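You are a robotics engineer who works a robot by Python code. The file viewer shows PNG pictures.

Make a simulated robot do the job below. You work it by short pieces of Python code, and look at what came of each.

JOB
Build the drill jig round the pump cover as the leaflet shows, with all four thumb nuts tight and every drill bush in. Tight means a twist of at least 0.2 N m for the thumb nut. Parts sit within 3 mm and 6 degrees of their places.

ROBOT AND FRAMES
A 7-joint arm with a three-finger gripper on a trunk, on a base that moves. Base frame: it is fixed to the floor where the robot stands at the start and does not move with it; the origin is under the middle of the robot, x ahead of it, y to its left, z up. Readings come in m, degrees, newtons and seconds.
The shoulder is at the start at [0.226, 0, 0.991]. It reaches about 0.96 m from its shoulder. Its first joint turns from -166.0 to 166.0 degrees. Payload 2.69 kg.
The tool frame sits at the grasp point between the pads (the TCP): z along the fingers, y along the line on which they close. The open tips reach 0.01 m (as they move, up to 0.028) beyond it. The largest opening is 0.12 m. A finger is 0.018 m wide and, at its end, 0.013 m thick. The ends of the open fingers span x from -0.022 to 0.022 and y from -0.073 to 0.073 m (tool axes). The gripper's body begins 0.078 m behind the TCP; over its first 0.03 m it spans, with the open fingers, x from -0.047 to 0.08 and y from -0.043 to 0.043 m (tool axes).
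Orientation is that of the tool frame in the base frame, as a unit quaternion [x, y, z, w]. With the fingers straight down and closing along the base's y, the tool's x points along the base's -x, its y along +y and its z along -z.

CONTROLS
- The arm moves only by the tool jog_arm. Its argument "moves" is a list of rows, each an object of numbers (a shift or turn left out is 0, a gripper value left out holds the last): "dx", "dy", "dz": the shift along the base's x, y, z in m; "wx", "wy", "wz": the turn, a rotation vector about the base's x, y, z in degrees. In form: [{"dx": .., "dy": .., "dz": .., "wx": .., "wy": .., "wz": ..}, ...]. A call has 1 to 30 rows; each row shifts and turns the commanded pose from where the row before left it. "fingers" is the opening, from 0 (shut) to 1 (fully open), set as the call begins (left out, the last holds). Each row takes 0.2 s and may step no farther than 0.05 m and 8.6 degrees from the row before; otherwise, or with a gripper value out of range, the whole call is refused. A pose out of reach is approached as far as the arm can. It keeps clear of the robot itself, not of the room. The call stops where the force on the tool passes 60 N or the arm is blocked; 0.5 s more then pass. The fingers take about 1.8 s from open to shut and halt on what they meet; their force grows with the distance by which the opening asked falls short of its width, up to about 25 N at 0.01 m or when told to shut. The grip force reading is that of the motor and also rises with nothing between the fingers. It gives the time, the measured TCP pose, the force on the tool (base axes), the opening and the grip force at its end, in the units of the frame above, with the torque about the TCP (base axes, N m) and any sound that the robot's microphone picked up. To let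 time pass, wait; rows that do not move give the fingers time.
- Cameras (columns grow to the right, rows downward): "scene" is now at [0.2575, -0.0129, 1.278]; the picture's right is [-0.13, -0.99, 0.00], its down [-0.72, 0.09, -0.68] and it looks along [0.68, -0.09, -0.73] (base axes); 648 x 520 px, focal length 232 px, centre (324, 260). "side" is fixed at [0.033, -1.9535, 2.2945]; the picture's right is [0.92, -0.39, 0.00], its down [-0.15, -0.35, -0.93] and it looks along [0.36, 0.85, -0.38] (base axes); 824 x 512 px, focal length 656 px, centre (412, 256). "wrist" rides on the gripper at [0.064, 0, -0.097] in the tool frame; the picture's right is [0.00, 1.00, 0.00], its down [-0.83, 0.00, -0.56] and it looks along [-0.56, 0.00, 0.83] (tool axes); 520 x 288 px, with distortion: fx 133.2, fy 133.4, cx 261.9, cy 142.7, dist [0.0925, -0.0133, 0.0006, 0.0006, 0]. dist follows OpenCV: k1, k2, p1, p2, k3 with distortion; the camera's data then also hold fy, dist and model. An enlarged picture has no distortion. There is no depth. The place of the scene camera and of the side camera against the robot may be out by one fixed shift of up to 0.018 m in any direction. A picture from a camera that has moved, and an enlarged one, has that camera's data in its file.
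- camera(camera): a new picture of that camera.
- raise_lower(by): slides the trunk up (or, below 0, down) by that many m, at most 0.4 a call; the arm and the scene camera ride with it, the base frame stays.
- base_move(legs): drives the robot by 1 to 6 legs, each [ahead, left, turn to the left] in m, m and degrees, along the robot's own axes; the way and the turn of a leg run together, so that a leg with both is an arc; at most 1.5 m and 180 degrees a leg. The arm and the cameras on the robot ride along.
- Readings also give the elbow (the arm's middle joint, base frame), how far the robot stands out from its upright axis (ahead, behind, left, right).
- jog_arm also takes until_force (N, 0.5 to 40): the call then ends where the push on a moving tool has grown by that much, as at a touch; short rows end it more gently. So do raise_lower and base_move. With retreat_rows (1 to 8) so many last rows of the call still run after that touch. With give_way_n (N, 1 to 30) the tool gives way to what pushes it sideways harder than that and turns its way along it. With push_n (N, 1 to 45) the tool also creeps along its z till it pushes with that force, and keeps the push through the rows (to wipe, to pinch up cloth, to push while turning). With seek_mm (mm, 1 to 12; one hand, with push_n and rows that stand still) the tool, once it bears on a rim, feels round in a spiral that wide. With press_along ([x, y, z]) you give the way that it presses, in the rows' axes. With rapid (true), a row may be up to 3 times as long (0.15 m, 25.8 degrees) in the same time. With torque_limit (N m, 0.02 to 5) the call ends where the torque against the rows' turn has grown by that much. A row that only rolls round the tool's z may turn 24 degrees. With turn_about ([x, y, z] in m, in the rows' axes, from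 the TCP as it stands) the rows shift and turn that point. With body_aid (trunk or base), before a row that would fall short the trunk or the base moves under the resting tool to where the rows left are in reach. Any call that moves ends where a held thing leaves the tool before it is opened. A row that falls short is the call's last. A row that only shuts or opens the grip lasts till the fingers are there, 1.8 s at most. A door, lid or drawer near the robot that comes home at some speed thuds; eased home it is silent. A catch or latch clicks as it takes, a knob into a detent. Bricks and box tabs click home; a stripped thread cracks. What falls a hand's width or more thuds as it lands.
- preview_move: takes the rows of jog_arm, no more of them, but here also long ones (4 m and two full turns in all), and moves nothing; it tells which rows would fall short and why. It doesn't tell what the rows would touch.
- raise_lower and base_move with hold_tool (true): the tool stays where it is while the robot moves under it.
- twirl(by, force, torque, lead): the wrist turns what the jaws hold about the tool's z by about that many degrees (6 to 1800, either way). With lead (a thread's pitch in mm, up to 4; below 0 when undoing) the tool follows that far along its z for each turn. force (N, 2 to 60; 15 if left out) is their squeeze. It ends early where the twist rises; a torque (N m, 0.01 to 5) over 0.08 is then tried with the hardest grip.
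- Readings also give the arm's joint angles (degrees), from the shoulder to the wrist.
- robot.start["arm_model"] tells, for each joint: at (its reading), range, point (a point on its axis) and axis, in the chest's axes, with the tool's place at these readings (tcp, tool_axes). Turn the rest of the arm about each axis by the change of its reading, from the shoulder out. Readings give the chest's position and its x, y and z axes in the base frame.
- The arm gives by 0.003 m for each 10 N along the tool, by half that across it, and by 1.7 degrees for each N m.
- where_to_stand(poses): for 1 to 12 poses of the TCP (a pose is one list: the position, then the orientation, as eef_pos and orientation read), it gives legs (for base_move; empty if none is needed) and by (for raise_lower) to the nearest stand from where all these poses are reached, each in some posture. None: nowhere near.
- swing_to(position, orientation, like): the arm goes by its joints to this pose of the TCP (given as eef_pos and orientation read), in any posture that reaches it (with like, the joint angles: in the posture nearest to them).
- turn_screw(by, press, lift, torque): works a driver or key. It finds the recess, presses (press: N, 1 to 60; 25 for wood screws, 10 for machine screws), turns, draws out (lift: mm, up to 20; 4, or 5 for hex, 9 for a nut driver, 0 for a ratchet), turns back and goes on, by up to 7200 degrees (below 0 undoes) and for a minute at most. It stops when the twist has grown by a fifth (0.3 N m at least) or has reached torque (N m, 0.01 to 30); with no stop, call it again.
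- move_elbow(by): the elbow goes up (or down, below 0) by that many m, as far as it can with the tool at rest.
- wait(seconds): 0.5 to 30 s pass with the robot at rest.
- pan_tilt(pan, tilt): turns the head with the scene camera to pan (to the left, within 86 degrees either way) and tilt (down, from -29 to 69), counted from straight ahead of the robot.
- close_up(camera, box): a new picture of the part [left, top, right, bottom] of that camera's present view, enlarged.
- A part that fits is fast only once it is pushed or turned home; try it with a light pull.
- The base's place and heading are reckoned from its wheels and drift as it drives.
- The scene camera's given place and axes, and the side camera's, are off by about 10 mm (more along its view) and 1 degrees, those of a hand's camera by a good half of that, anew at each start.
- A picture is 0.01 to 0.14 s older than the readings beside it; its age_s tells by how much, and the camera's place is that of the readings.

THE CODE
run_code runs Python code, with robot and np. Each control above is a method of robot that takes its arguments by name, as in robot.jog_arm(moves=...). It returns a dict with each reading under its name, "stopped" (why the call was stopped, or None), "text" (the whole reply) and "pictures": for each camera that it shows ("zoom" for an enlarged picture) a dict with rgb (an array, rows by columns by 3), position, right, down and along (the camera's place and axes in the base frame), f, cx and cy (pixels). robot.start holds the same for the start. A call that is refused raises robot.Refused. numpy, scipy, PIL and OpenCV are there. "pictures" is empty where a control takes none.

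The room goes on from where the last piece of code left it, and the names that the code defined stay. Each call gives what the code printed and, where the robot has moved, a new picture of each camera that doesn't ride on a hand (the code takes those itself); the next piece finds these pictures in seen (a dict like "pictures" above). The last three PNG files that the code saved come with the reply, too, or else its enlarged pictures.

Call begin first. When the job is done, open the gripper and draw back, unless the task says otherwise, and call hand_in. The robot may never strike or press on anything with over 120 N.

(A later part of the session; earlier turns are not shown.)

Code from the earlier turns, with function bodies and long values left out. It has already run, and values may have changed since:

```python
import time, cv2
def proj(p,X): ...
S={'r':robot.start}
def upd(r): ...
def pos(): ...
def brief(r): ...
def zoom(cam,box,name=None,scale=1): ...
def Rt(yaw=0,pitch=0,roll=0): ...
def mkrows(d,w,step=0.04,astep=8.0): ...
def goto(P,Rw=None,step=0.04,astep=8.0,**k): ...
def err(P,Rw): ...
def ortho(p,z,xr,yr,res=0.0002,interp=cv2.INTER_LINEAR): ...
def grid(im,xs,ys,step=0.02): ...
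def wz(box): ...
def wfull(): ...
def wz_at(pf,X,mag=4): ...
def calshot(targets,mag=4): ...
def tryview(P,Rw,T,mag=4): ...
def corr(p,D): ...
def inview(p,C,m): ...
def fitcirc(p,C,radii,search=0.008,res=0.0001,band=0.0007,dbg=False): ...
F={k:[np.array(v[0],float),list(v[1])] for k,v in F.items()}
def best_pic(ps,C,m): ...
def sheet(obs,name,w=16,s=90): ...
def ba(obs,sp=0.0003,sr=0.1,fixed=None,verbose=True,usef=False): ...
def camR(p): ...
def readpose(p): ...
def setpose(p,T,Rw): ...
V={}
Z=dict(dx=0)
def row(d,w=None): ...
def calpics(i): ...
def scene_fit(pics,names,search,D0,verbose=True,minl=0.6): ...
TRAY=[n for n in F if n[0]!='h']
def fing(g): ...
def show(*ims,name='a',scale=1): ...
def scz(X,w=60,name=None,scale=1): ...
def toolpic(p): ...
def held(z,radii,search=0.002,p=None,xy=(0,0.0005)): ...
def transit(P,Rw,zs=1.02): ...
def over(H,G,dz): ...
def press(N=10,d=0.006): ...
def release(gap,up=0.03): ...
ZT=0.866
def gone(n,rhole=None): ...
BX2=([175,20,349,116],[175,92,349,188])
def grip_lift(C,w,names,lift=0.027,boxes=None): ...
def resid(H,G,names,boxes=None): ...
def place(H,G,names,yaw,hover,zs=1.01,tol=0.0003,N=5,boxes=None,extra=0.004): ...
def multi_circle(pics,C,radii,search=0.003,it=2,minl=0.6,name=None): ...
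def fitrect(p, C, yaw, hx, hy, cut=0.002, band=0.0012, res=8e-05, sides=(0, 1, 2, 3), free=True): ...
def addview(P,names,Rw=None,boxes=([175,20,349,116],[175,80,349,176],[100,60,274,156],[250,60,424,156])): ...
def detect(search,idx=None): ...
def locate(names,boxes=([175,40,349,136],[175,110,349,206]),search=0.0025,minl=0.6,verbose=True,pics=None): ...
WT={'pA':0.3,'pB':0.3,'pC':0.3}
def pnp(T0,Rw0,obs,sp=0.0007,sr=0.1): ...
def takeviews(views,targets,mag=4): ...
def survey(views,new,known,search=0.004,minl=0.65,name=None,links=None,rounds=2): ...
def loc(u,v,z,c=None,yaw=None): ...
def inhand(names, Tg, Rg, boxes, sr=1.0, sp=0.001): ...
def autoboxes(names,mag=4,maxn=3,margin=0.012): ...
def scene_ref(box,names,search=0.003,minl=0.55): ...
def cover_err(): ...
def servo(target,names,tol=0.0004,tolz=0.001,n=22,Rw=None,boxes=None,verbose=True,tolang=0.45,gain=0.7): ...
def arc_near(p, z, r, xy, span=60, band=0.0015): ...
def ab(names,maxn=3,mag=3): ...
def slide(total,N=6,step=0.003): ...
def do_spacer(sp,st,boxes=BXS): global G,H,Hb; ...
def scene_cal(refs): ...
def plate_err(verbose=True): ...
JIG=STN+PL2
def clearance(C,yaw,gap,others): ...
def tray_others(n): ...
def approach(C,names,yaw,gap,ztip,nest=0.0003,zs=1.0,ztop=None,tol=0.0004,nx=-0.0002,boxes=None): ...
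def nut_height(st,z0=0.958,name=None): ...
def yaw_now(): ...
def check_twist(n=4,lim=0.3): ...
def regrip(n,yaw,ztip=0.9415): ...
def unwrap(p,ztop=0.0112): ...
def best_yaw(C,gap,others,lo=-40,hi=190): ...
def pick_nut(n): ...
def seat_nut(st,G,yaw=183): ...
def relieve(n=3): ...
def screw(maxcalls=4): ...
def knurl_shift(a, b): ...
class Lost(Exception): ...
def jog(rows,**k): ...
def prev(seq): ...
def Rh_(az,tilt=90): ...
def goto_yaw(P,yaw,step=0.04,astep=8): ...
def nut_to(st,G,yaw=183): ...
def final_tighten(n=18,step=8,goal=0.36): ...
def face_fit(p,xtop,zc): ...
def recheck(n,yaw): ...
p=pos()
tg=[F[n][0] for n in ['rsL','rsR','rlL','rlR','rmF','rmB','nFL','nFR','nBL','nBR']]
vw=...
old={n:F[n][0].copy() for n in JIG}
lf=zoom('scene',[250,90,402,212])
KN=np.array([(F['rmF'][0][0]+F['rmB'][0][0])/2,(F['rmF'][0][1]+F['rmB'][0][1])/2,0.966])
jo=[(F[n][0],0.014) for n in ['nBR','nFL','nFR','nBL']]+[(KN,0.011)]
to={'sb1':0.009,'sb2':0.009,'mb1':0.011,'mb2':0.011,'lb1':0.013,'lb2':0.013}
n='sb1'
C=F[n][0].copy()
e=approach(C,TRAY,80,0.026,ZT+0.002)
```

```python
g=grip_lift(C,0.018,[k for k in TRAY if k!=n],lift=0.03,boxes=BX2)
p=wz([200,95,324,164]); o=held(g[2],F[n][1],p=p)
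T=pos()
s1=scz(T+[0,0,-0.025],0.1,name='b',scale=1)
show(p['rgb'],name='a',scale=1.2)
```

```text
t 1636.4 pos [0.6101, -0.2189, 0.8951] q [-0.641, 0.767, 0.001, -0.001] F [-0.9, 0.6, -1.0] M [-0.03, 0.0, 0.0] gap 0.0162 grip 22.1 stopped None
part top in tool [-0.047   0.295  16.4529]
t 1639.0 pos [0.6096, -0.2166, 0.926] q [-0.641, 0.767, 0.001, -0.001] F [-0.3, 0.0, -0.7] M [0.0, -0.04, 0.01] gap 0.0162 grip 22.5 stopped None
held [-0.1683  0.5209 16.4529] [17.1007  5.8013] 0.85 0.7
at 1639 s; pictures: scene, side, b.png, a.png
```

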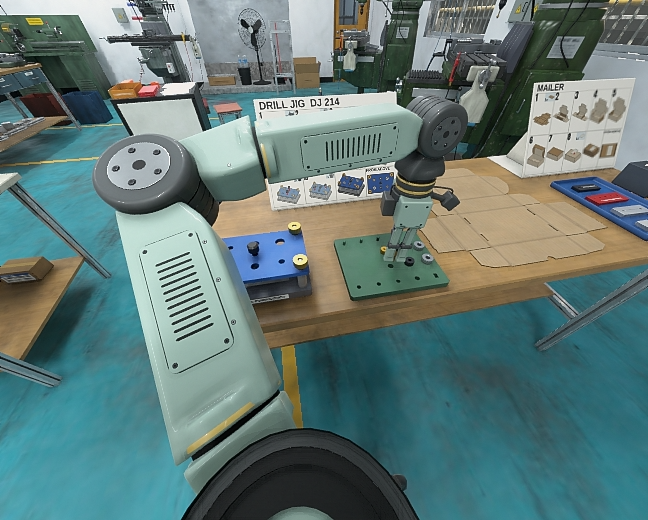

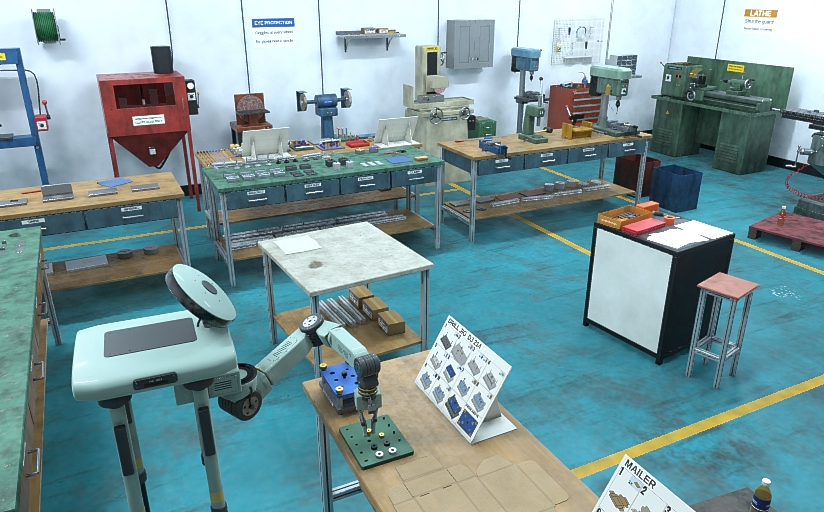

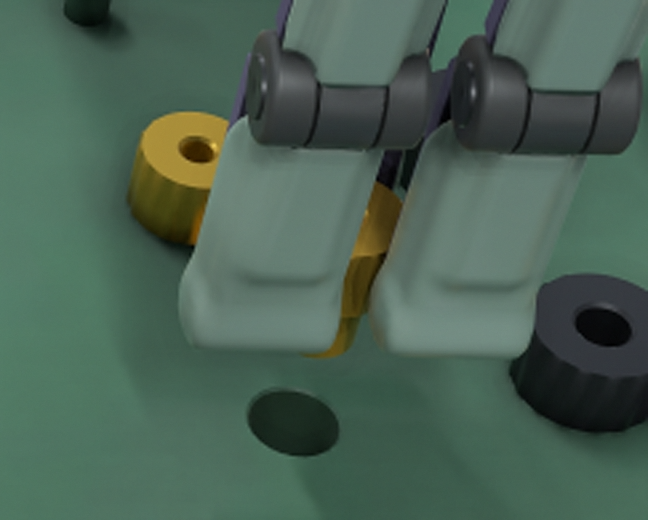

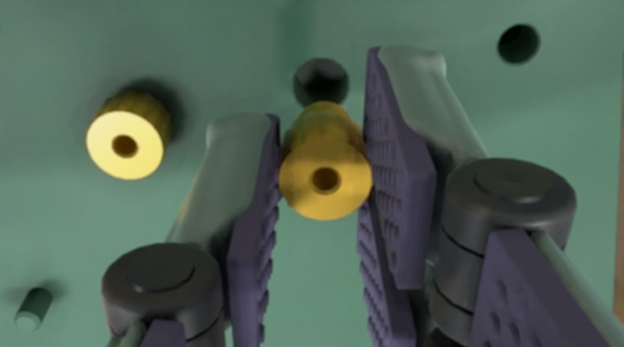

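```python
def stem_overlay(o,rs,rh,Ls=(0.010,0.012,0.014),box=(240,100,290,140)):
    p=wz(list(box)); tp=toolpic(p); im=p['rgb'].copy(); im=cv2.resize(im,None,fx=2,fy=2,interpolation=cv2.INTER_CUBIC)
    X=o['X']; th=np.radians(np.arange(0,360,6))
    def circ(z,r_,col):
        for t in th:
            u,v=proj(tp,[X[0]+r_*np.cos(t),X[1]+r_*np.sin(t),z]); cv2.circle(im,(int(round(2*u+0.5)),int(round(2*v+0.5))),1,col,-1)
    circ(X[2],rh,(255,0,0)); circ(X[2]+0.012,rh,(255,0,255))
    for L,col in zip(Ls,[(0,255,0),(0,255,255),(255,255,255)]): circ(X[2]+0.012+L,rs,col)
    show(im,name='a',scale=1)
stem_overlay(o,0.006,0.009)
```

```text
at 1639 s; pictures: a.png
```

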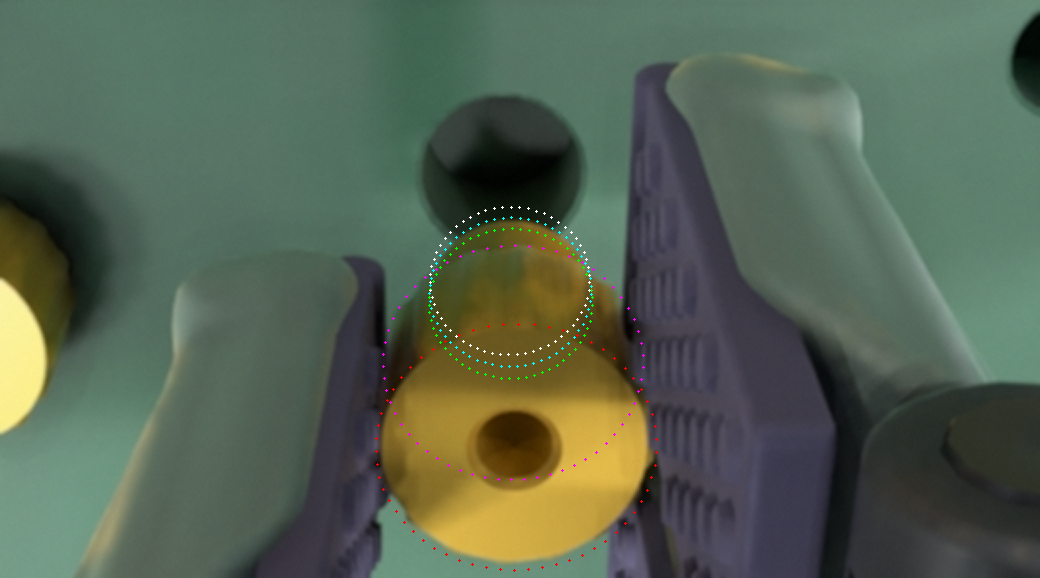

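```python
def carry(h,yaw,G,zs=1.035):
    H=F[h][0]; Rw=Rt(yaw); P=H-Rw.apply(G); p=pos()
    goto([p[0],p[1],zs],None,step=0.01)
    goto_yaw([P[0],P[1],zs],yaw,step=0.018,astep=6)
    if S['r']['joint angles'][5]>108: upd(robot.move_elbow(by=0.05))
    r=jog([Z,Z]); print('gap',r['finger_gap'],r['joint angles'])
def align(h,yaw,G,hover=0.0145,tol=0.0003):
    H=F[h][0]; Rw=Rt(yaw); P=H-Rw.apply(G)
    goto(P+[0,0,hover+0.016],Rw,step=0.008)
    near=sorted(JIG,key=lambda k:np.linalg.norm(F[k][0][:2]-H[:2])); near=[k for k in near if k!=h]+[h]
    bx=autoboxes(near,3,4)
    e=servo(over(H,G,hover+0.010),JIG,Rw=Rw,tol=0.0007,tolz=0.0015,boxes=bx)
    if e is None: return None
    bx=autoboxes(near,3,4); V['bx']=bx
    return servo(over(H,G,hover),[k for k in JIG if k!=h],Rw=Rw,tol=tol,tolz=0.0008,boxes=bx,n=16,tolang=0.4)
gone(n,0.0065)
G=np.array([o['X'][0],o['X'][1],g[2]+0.012])
carry('rsL',80,G)
p=wz([200,95,324,164]); o=held(g[2],F[n][1],p=p); G=np.array([o['X'][0],o['X'][1],g[2]+0.012])
e=align('rsL',80,G); print(e)
stem_overlay(o,0.006,0.009,Ls=(0.012,))
```

```text
gap 0.0162 [-74.1, 116.2, 69.1, 99.3, 59.6, 104.2, 65.7]
held [-0.1763  0.4457 16.4529] [17.2043  5.8664] 0.76 0.48
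servo 2 [-0.3  0.1 -6.2]/5 [-0.5  0.1  0.8]/6 w [ 0.16 -0.1   0.26] ['rsL', 'rlL', 'rmF', 'rmB', 'nFL', 'nBL']
servo 13 [0.4 0.9 0.4]/4 [ 0.2 -0.3  0.4]/4 [ 0.3 -0.2  0.4]/4 w [ 0.1  -0.04  0.29] ['rlL', 'rmF', 'rmB', 'nBL']
[ 0.0003 -0.0002  0.0004]
at 1656 s; pictures: scene, side, a.png
```

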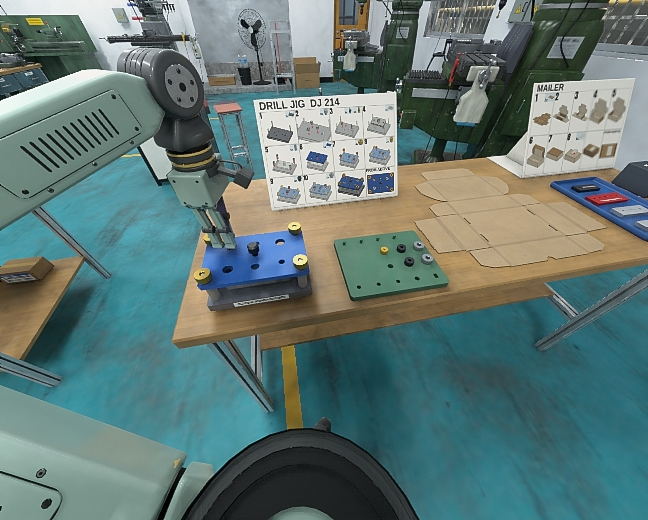

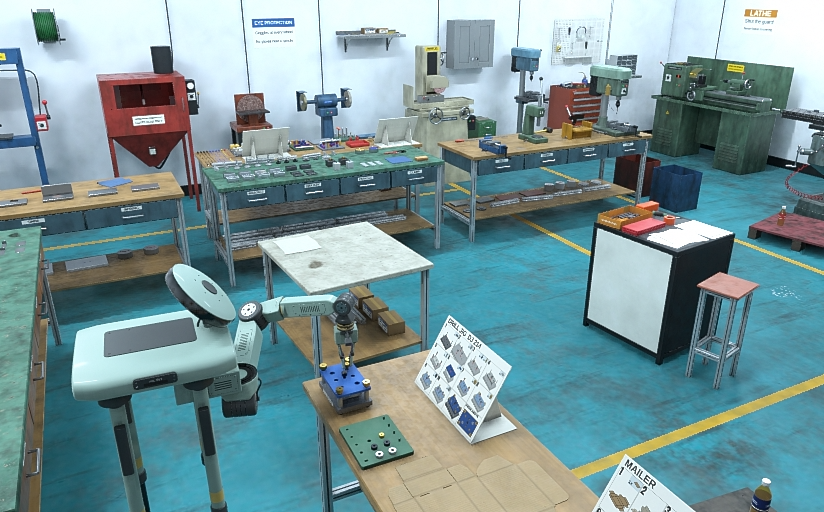

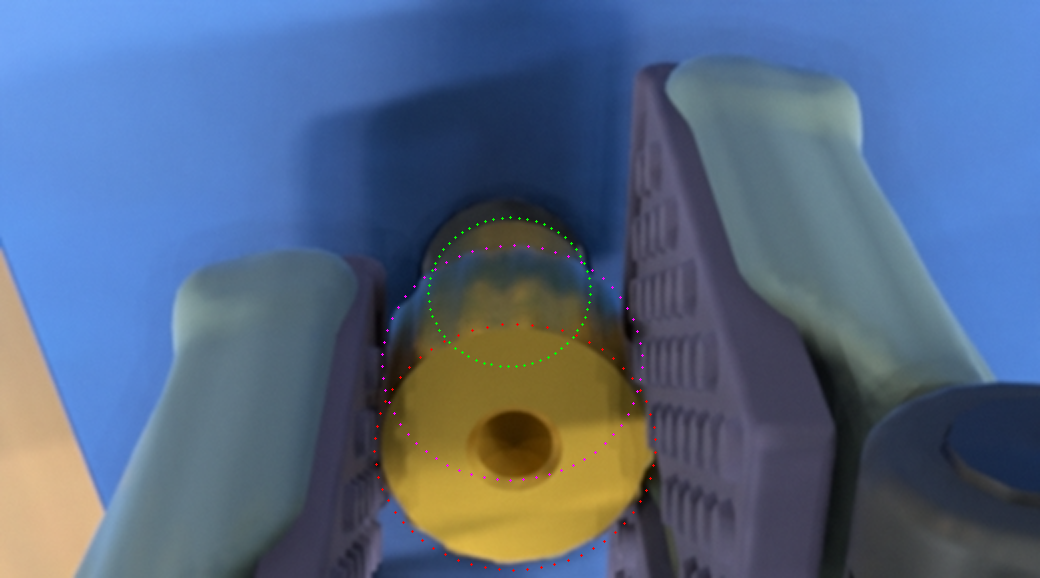

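```python
def insert(h,G,depth=0.018,N=5):
    r=jog(mkrows([0,0,-depth],[0,0,0],0.0015),until_force=N); brief(r)
    return resid(F[h][0],G,[k for k in JIG if k!=h],V['bx'])
e=insert('rsL',G)
stem_overlay(o,0.006,0.009,Ls=(0.012,))
```

```text
stopped: stopped in row 12: the force on the tool changed by as much as was asked; t
t 1658.7 pos [0.6446, 0.1335, 0.9663] q [-0.641, 0.767, 0.0, -0.002] F [-0.1, -0.6, 0.6] M [-0.01, 0.01, -0.02] gap 0.0162 grip 22.6 stopped stopped in row 12: the force on the tool changed by as much as was asked; the commanded pose now lies on the row's line, as far along as the tool got
part-hole mm [ 0.01 -0.34  0.56] ['rlL', 'rmF', 'rmB', 'nBL']
at 1659 s; pictures: scene, side, a.png
```

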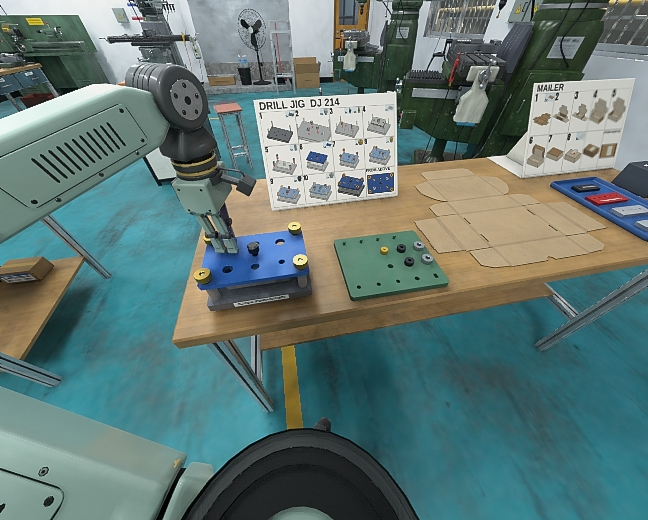

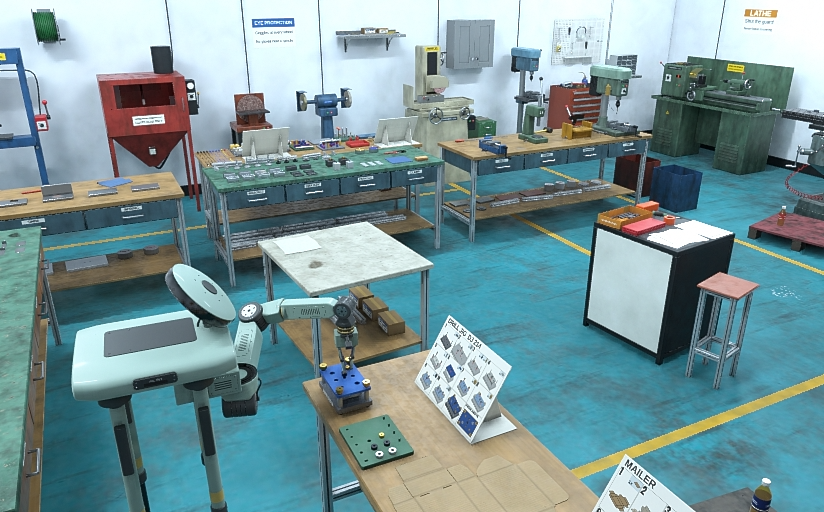

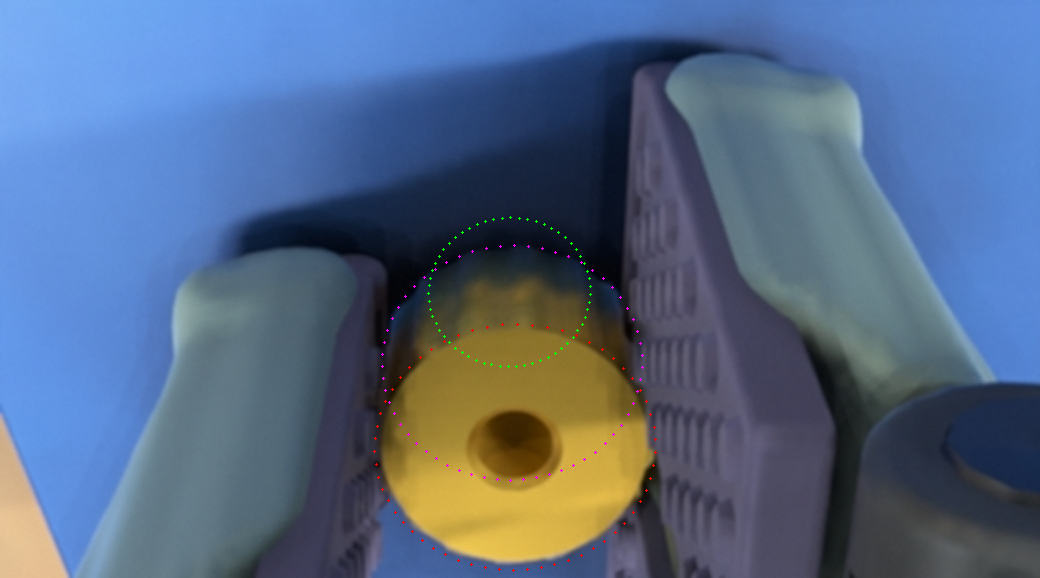

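```python
r=press(10); brief(r); e=resid(F['rsL'][0],G,[k for k in JIG if k!='rsL'],V['bx'])
r=release(0.026,0.07); brief(r)
def seated(n,h):
    H=F[h][0]; F['b'+h]=[np.array([H[0],H[1],H[2]+0.0122]),list(F[n][1])]; JIG.remove(h); JIG.append('b'+h); WT['b'+h]=0.4
seated('sb1','rsL')
goto_yaw([0.655,-0.21,1.035],70)
s=scz([0.62,0.08,0.93],0.24,name='b',scale=1)
n='sb2'; C=F[n][0].copy()
e=approach(C,TRAY,70,0.026,ZT+0.002); print(e)
show(wz([200,85,324,154])['rgb'],name='a',scale=1.2)
```

```text
stopped: stopped in row 6: the force on the tool changed by as much as was asked; th
t 1660.4 pos [0.6444, 0.1334, 0.9663] q [-0.641, 0.767, 0.0, -0.001] F [-0.8, -0.4, 1.0] M [0.0, -0.01, 0.03] gap 0.0162 grip 22.2 stopped stopped in row 6: the force on the tool changed by as much as was asked; the commanded pose now lies on the row's line, as far along as the tool got
part-hole mm [-0.23 -0.36  0.51] ['rlL', 'rmF', 'rmB', 'nBL']
t 1662.7 pos [0.6456, 0.1319, 1.0347] q [-0.641, 0.767, 0.0, -0.002] F [0.2, -0.1, -0.1] M [-0.01, 0.0, 0.0] gap 0.0255 grip 0.0 stopped None
servo 3 [ -3.7  -0.7 -23.2]/4 [ 1.2 -0.3 -1.2]/4 [ 0.1 -0.1  0.2]/4 w [ 0.12 -0.18 -0.11] ['sb2', 'mb1', 'mb2', 'esb1']
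servo 2 [-0.8 -0.4 -0.4]/4 [ 0.3 -0.1  0.3]/4 w [ 0.09 -0.02  0.02] ['sb2', 'mb1', 'mb2', 'esb1']
[ 0.0003 -0.0001  0.0003]
at 1670 s; pictures: scene, side, b.png, a.png
```

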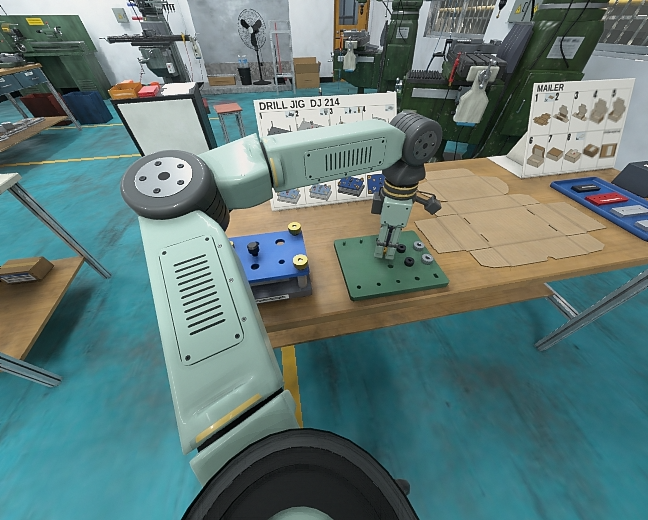

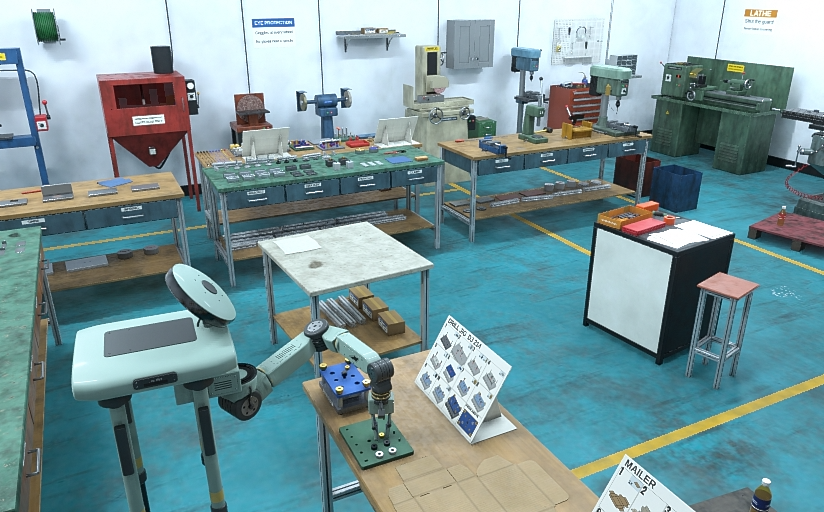

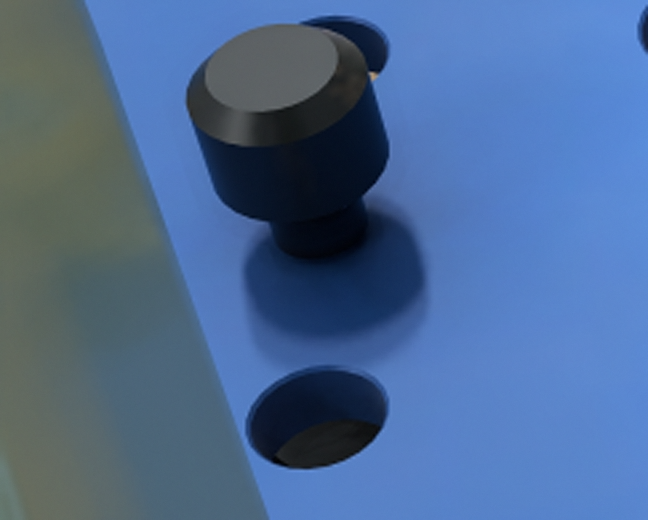

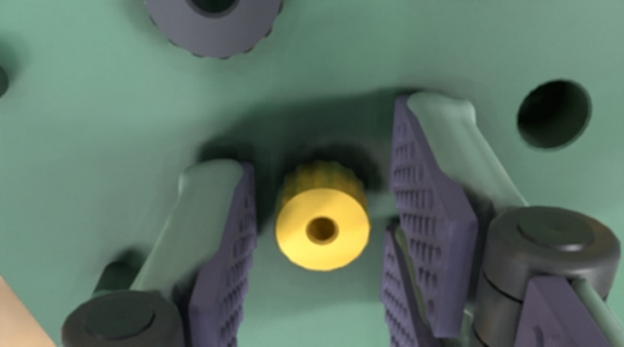

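```python
def fetch(n,C,w,h,yaw):
    global g,o,G
    g=grip_lift(C,w,[k for k in TRAY if k!=n],lift=0.03,boxes=BX2)
    if abs(S['r']['finger_gap']-(w-0.0015))>0.002: print('odd gap'); return None
    p=wz([200,95,324,164]); o=held(g[2],F[n][1],p=p)
    gone(n,(w-0.005)/2)
    G=np.array([o['X'][0],o['X'][1],g[2]+0.012])
    carry(h,yaw,G)
    p=wz([200,95,324,164]); o2=held(g[2],F[n][1],p=p)
    if np.linalg.norm(o2['X']-o['X'])>0.0005: print('moved in hand'); return None
    G[:2]=(o['X'][:2]+o2['X'][:2])/2
    e=align(h,yaw,G); print(e)
    stem_overlay(o,w/2-0.003,w/2,Ls=(0.012,),box=(236,98,294,144))
    return e
e=fetch('sb2',C,0.018,'rsR',45)
```

```text
t 1672.1 pos [0.6551, -0.2185, 0.8961] q [-0.574, 0.819, -0.003, 0.001] F [-0.5, -0.1, 1.0] M [0.01, -0.01, 0.01] gap 0.0166 grip 22.7 stopped None
part top in tool [-0.1234  0.0621 16.4472]
t 1674.7 pos [0.6557, -0.2184, 0.9268] q [-0.574, 0.819, -0.003, 0.001] F [0.8, -0.2, 0.5] M [-0.04, 0.0, 0.03] gap 0.0166 grip 23.0 stopped None
held [-0.0403  0.5921 16.4472] [17.1541  5.9166] 0.99 0.77
gap 0.0166 [-70.0, 117.8, 62.2, 112.2, 53.3, 102.2, 81.9]
held [-0.0096  0.6164 16.4472] [17.189   5.9081] 0.98 0.92
servo 2 [ 2.3  0.2 -5.5]/6 [-0.5  0.2  0.2]/6 w [ 0.14 -0.14 -0.06] ['rsR', 'rmB', 'nBR', 'nFL', 'nFR', 'nBL']
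servo 15 [ 0.4 -0.1  0. ]/3 [-0.7  0.   0.3]/5 [ 0.3 -0.1  0.3]/5 w [ 0.12 -0.02 -0.03] ['rmB', 'nBR', 'nFL', 'nFR', 'nBL']
[ 0.0003 -0.0001  0.0003]
at 1691 s; pictures: scene, side, a.png
```

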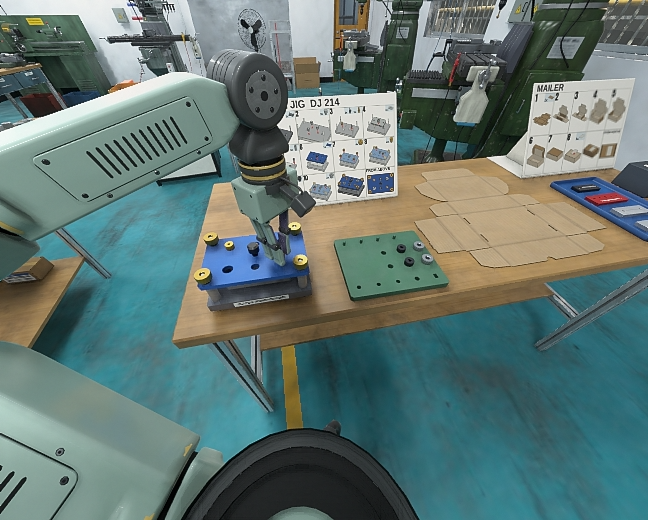

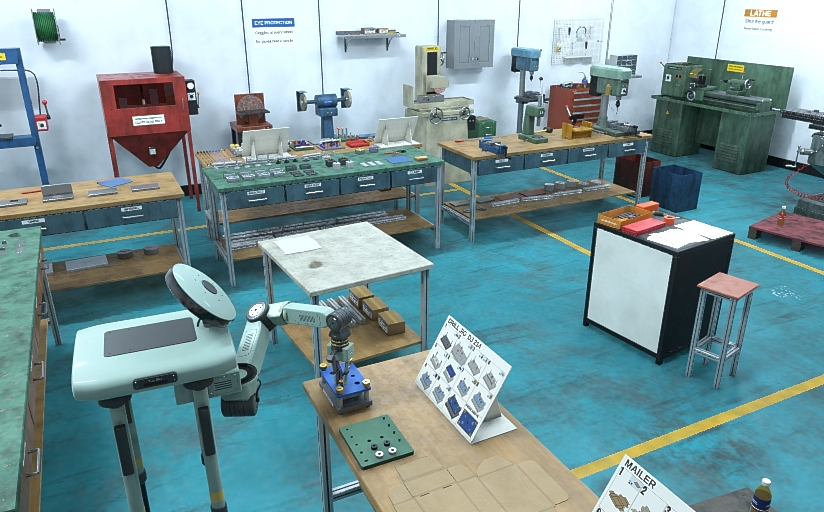

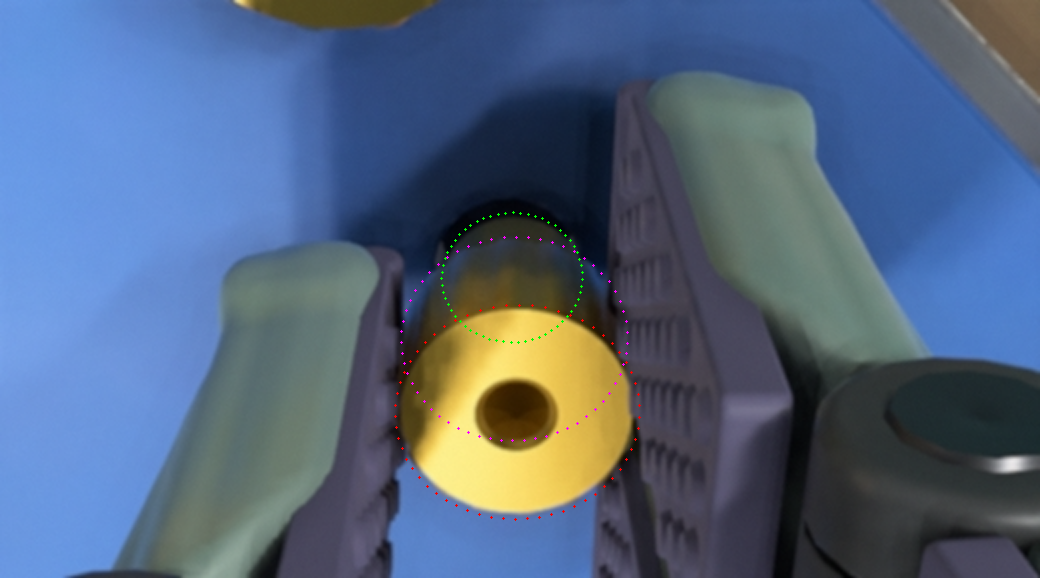

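```python
def finish(n,h,w):
    e=insert(h,G)
    if e[2]>0.0018:
        print('not home'); stem_overlay(o,w/2-0.003,w/2,Ls=(0.012,),box=(236,98,294,144)); return False
    r=press(10); e=resid(F[h][0],G,[k for k in JIG if k!=h],V['bx'])
    jog([Z],fingers=fing(w+0.007)); a=wz([200,85,324,154])
    r=release(w+0.007,0.07); brief(r); seated(n,h)
    s=zoom('scene',[184,205,316,311]); show(a['rgb'],s['rgb'],name='a',scale=1)
    return True
ok=finish('sb2','rsR',0.018)
```

```text
stopped: stopped in row 12: the force on the tool changed by as much as was asked; t
t 1693.9 pos [0.5912, 0.0244, 0.9647] q [-0.383, 0.924, -0.003, 0.0] F [0.0, 0.5, 1.1] M [-0.01, -0.04, 0.01] gap 0.0166 grip 23.3 stopped stopped in row 12: the force on the tool changed by as much as was asked; the commanded pose now lies on the row's line, as far along as the tool got
part-hole mm [-0.41 -0.04  0.56] ['rmB', 'nBR', 'nFR']
stopped: stopped in row 6: the force on the tool changed by as much as was asked; th
part-hole mm [-0.4  -0.05  0.55] ['rmB', 'nBR', 'nFR']
t 1698.1 pos [0.5902, 0.0253, 1.0348] q [-0.383, 0.924, -0.003, 0.0] F [0.3, 0.3, -0.4] M [0.0, -0.02, 0.04] gap 0.0242 grip 0.1 stopped None
at 1698 s; pictures: scene, side, a.png
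```

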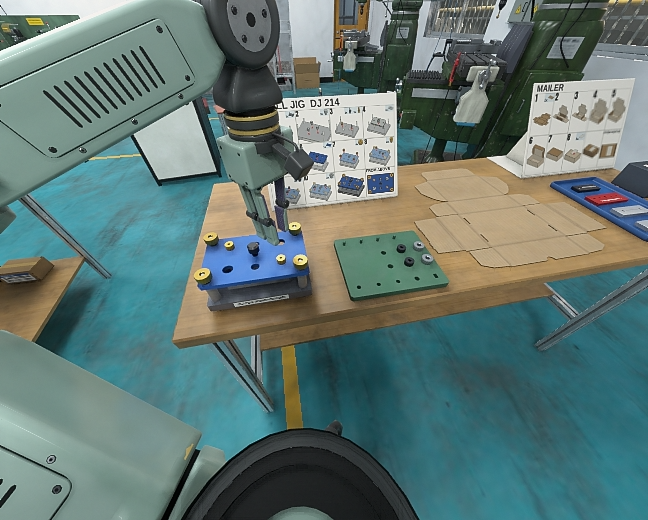

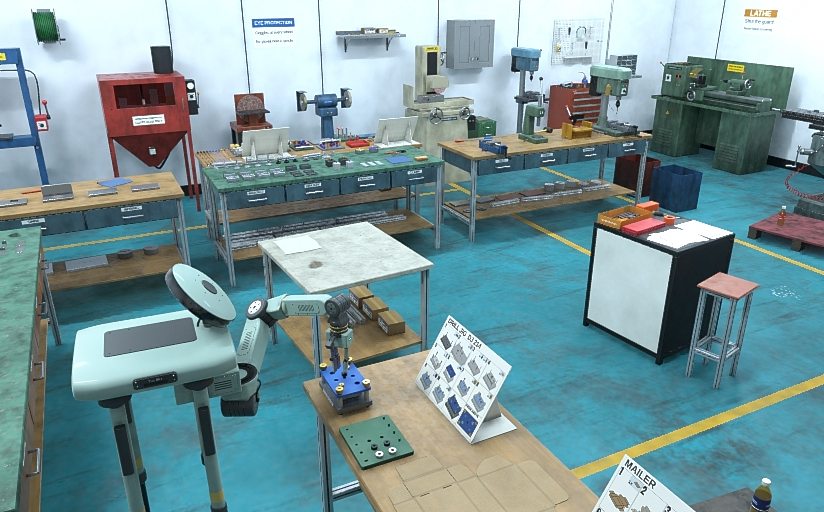

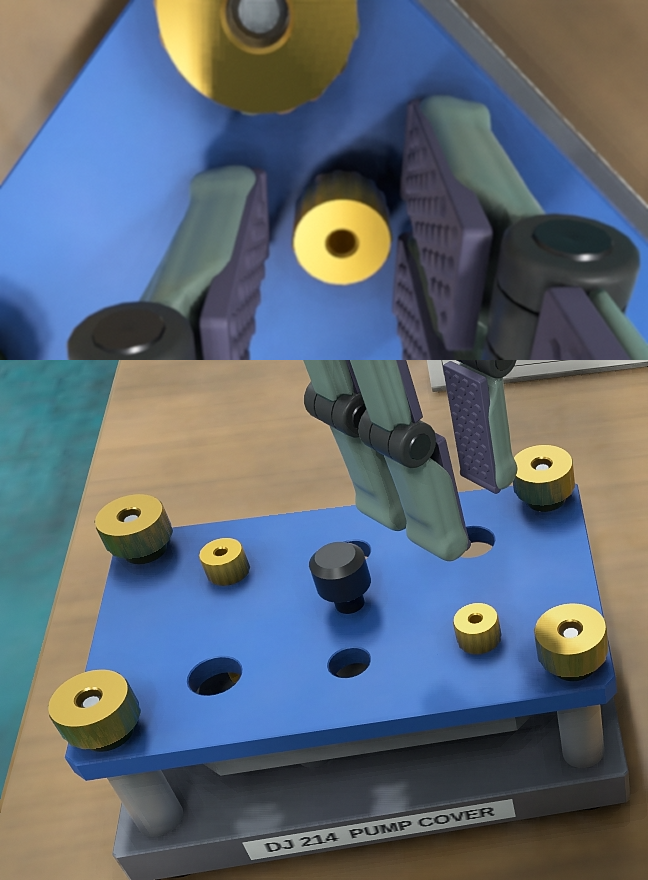

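```python
goto_yaw([0.612,-0.26,1.035],50)
n='mb1'; C=F[n][0].copy()
e=approach(C,TRAY,50,0.030,ZT+0.002); print(e)
pa=wz([200,85,324,154]); show(pa['rgb'],name='b',scale=1.0)
if e is not None and np.hypot(*e[:2])<0.0008:
    e=fetch(n,C,0.022,'rmF',15)
```

```text
servo 4 [ 0.3 -0.7 -0.7]/7 [ 0.3 -0.8 -0.3]/7 [-0.5  0.3 -0.4]/7 w [ 0.18 -0.05  0.1 ] ['mb1', 'lb1', 'lb2', 'ebt2', 'ebt3', 'erp', 'esb2']
servo 3 [ 0.6 -0.1 -2.1]/6 [-0.1  0.1 -1.2]/6 [-0.2  0.1  0.1]/6 w [ 0.1  -0.06  0.13] ['mb1', 'lb1', 'lb2', 'ebt3', 'erp', 'esb2']
[-0.0002  0.0001  0.0001]
t 1708.5 pos [0.6108, -0.2652, 0.8963] q [-0.421, 0.907, -0.002, 0.001] F [-0.4, -0.3, 0.1] M [0.0, 0.03, -0.03] gap 0.0205 grip 23.8 stopped None
part top in tool [ 0.0708  0.3362 17.2706]
t 1711.4 pos [0.6134, -0.2655, 0.9248] q [-0.421, 0.907, -0.002, 0.001] F [0.0, 0.3, -1.0] M [-0.01, 0.0, -0.04] gap 0.0205 grip 23.6 stopped None
held [ 0.4814 -0.1634 17.2706] [21.3354  8.8872] 0.85 0.53
gap 0.0205 [-75.9, 113.3, 59.8, 111.6, 56.1, 106.4, 117.8]
held [ 0.9444 -0.1121 17.2706] [21.5399  7.8753] 0.62 0.54
servo 3 [ 1.3  0.1 -4.2]/6 [ 1.1  0.  -0.4]/5 [0.1 0.1 0.2]/6 w [ 0.03 -0.18 -0.1 ] ['rlR', 'rmF', 'nBR', 'nFL', 'nFR', 'brsR']
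servo 17 [-0.2 -0.6 -1. ]/4 [-0.1 -0.6 -0.9]/4 [-0.   0.5  0.3]/4 w [-0.08 -0.17 -0.12] ['rlR', 'nFL', 'nFR', 'brsR']
[-0.      0.0005  0.0003]
at 1731 s; pictures: scene, side, b.png, a.png
```

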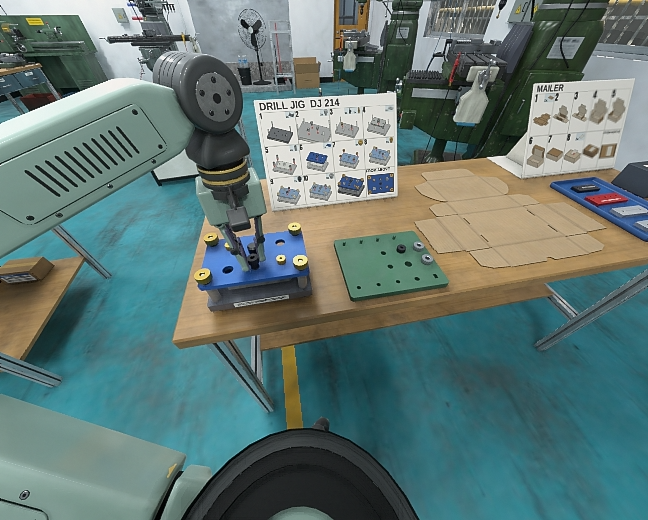

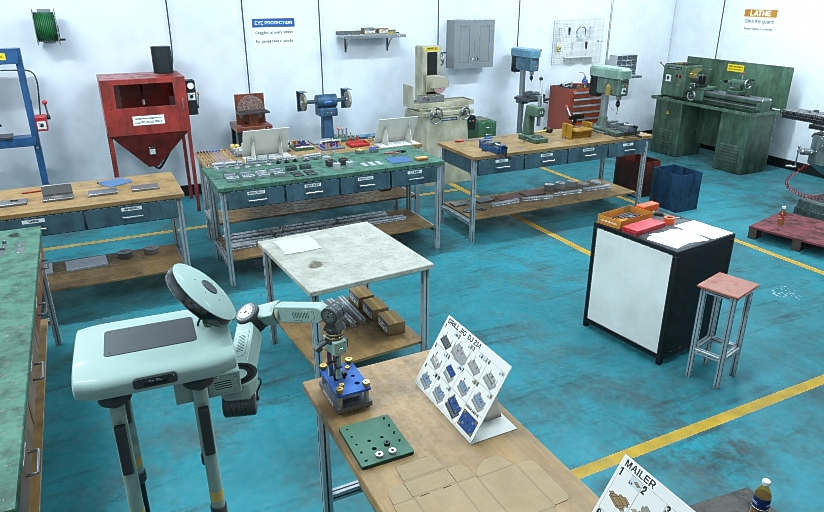

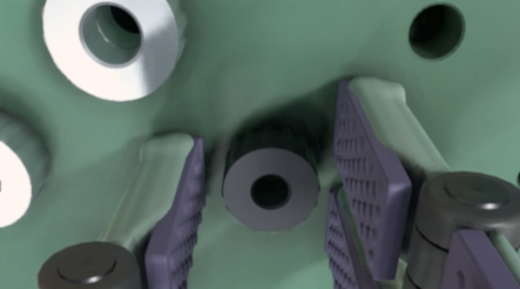

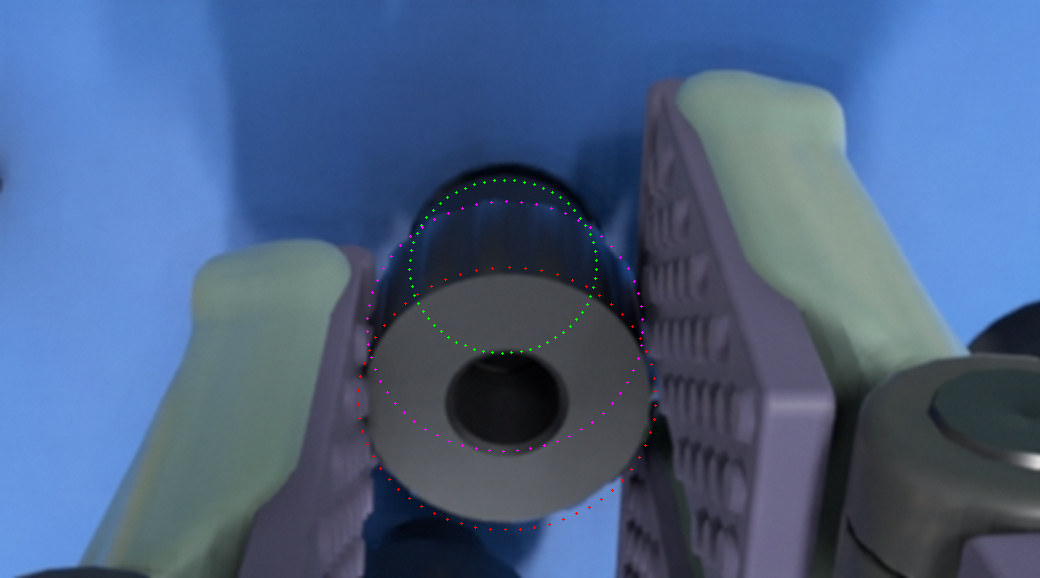

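```python
ok=finish('mb1','rmF',0.022)
```

```text
stopped: stopped in row 4: the force on the tool changed by as much as was asked; th
t 1732.4 pos [0.5854, 0.0768, 0.9763] q [-0.13, 0.992, 0.001, -0.001] F [0.1, -0.9, 0.4] M [-0.03, -0.01, 0.0] gap 0.0205 grip 23.6 stopped stopped in row 4: the force on the tool changed by as much as was asked; the commanded pose now lies on the row's line, as far along as the tool got
part-hole mm [-1.08 -1.25 11.59] ['rlR', 'nFL', 'nFR', 'brsR']
not home
at 1732 s; pictures: scene, side, a.png
```

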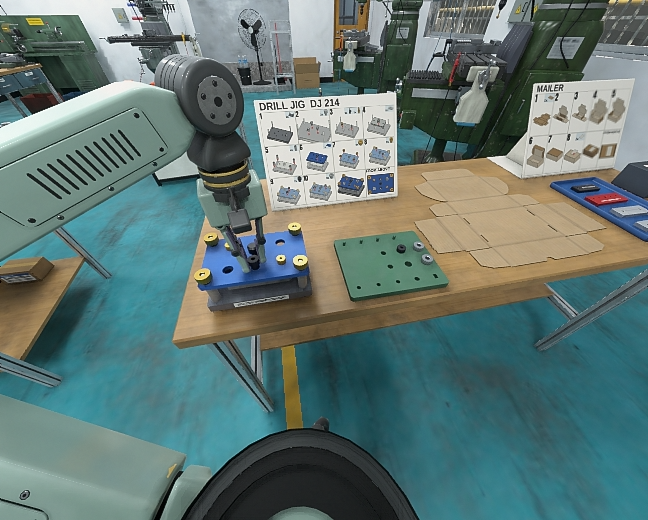

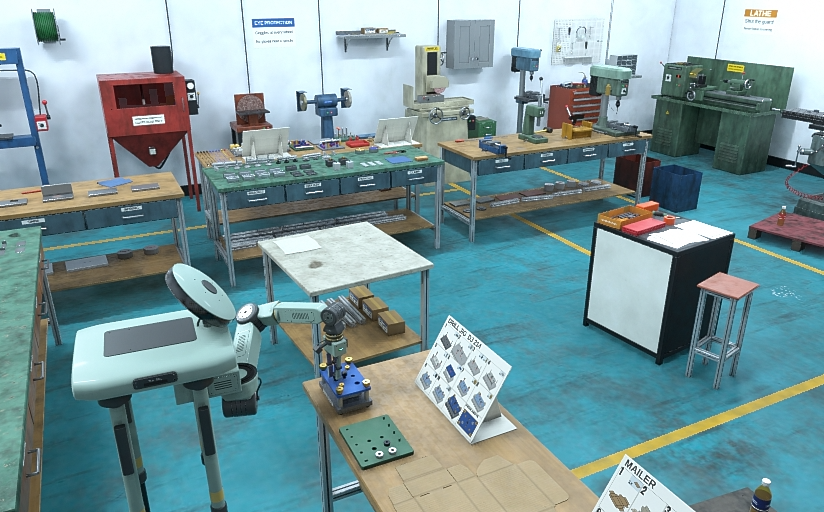

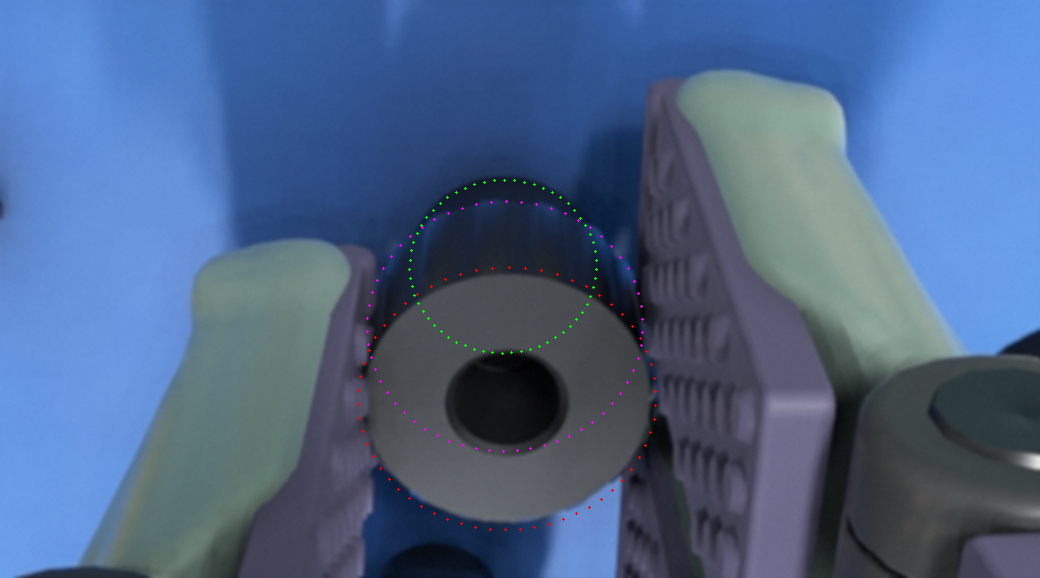

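```python
h='rmF'; H=F[h][0]
jog([row([0,0,0.0015]),Z])
G[:2]=[0.0006,-0.0001]
e=servo(over(H,G,0.0132),[k for k in JIG if k!=h],Rw=Rt(15),tol=0.00025,tolz=0.0006,boxes=V['bx'],n=16,tolang=0.4); print(e)
print({o_['n']:round(float(x)*1000,2) for o_,x in zip(V['obs'],V['e'])})
s=scz(H+[0,0,0.006],0.06,name='b',scale=1)
stem_overlay(o,0.008,0.011,Ls=(0.012,),box=(236,98,294,144))
```

```text
servo 17 [0.1 0.4 0.1]/4 [0.1 0.5 0.2]/4 [0.1 0.5 0.2]/4 w [-0.06 -0.17 -0.16] ['rlR', 'nFL', 'nFR', 'brsR']
[0.0001 0.0005 0.0002]
{'rlR': 0.1, 'nFL': 0.04, 'nFR': 0.1, 'brsR': 0.29}
Traceback (most recent call last):
  File "code116", line 6, in <module>
    s=scz(H+[0,0,0.006],0.06,name='b',scale=1)
  File "code19", line 11, in scz
    return zoom('scene',[u-w/2,v-h/2,u+w/2,v+h/2],name,scale)
  File "code5", line 2, in zoom
    r=robot.close_up(camera=cam, box=[float(b) for b in box]); p=r['pictures']['zoom']
Refused: the op, or a key or number that it needs
at 1741 s; pictures: scene, side, 3460_zoom.png, 3461_zoom.png, 3462_zoom.png
```

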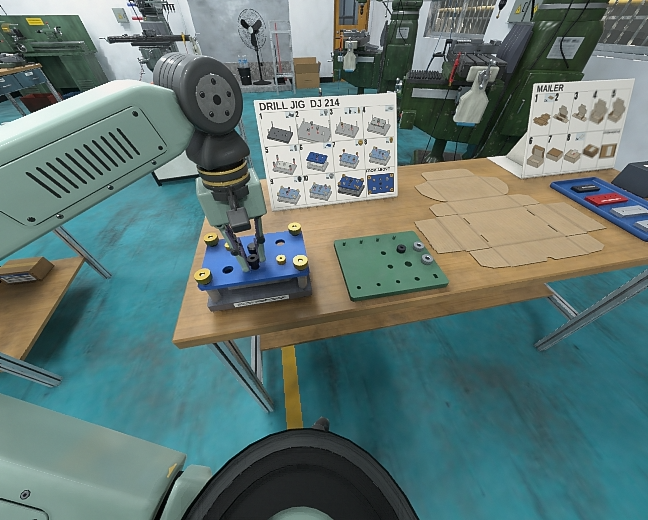

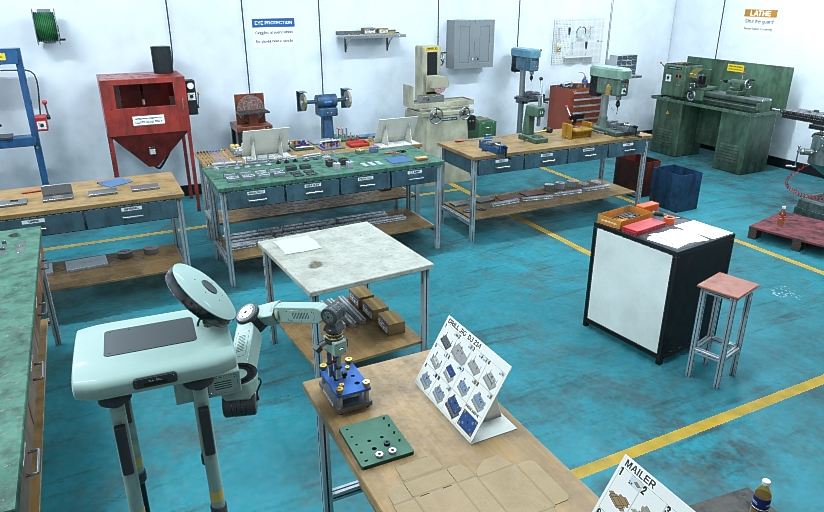

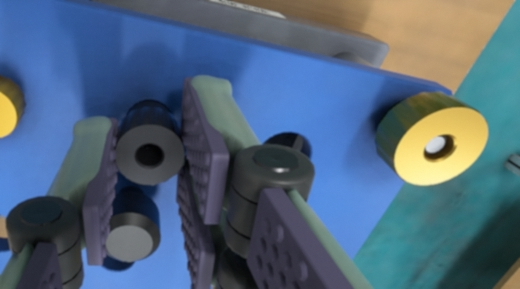

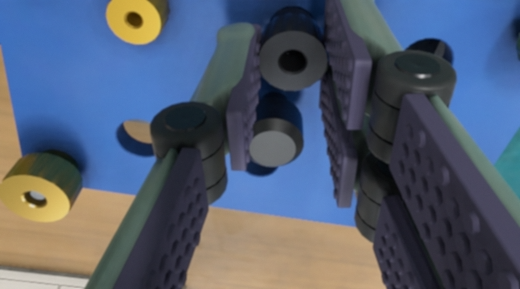

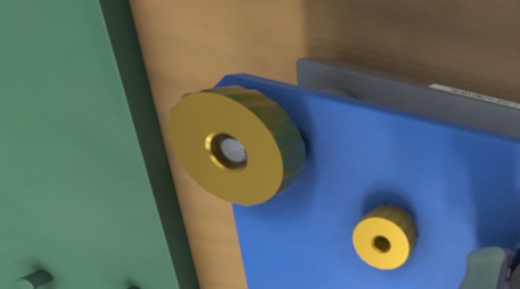

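```python
r=jog([Z,Z,Z,Z]); brief(r); print(r.get('mean force'))
s=scz(H+[0,0,0.006],40,name='b',scale=1)
stem_overlay(o,0.008,0.011,Ls=(0.012,),box=(236,98,294,144))
e=resid(H,G,[k for k in JIG if k!=h],V['bx'])
```

```text
t 1741.9 pos [0.5863, 0.0767, 0.9778] q [-0.131, 0.991, 0.001, -0.002] F [0.0, 0.1, 0.1] M [0.01, 0.01, -0.03] gap 0.0205 grip 23.5 stopped None
[0.28, 0.05, -0.27]
part-hole mm [-0.07 -0.47 13.  ] ['rlR', 'nFL', 'nFR', 'brsR']
at 1742 s; pictures: scene, side, b.png, a.png
```

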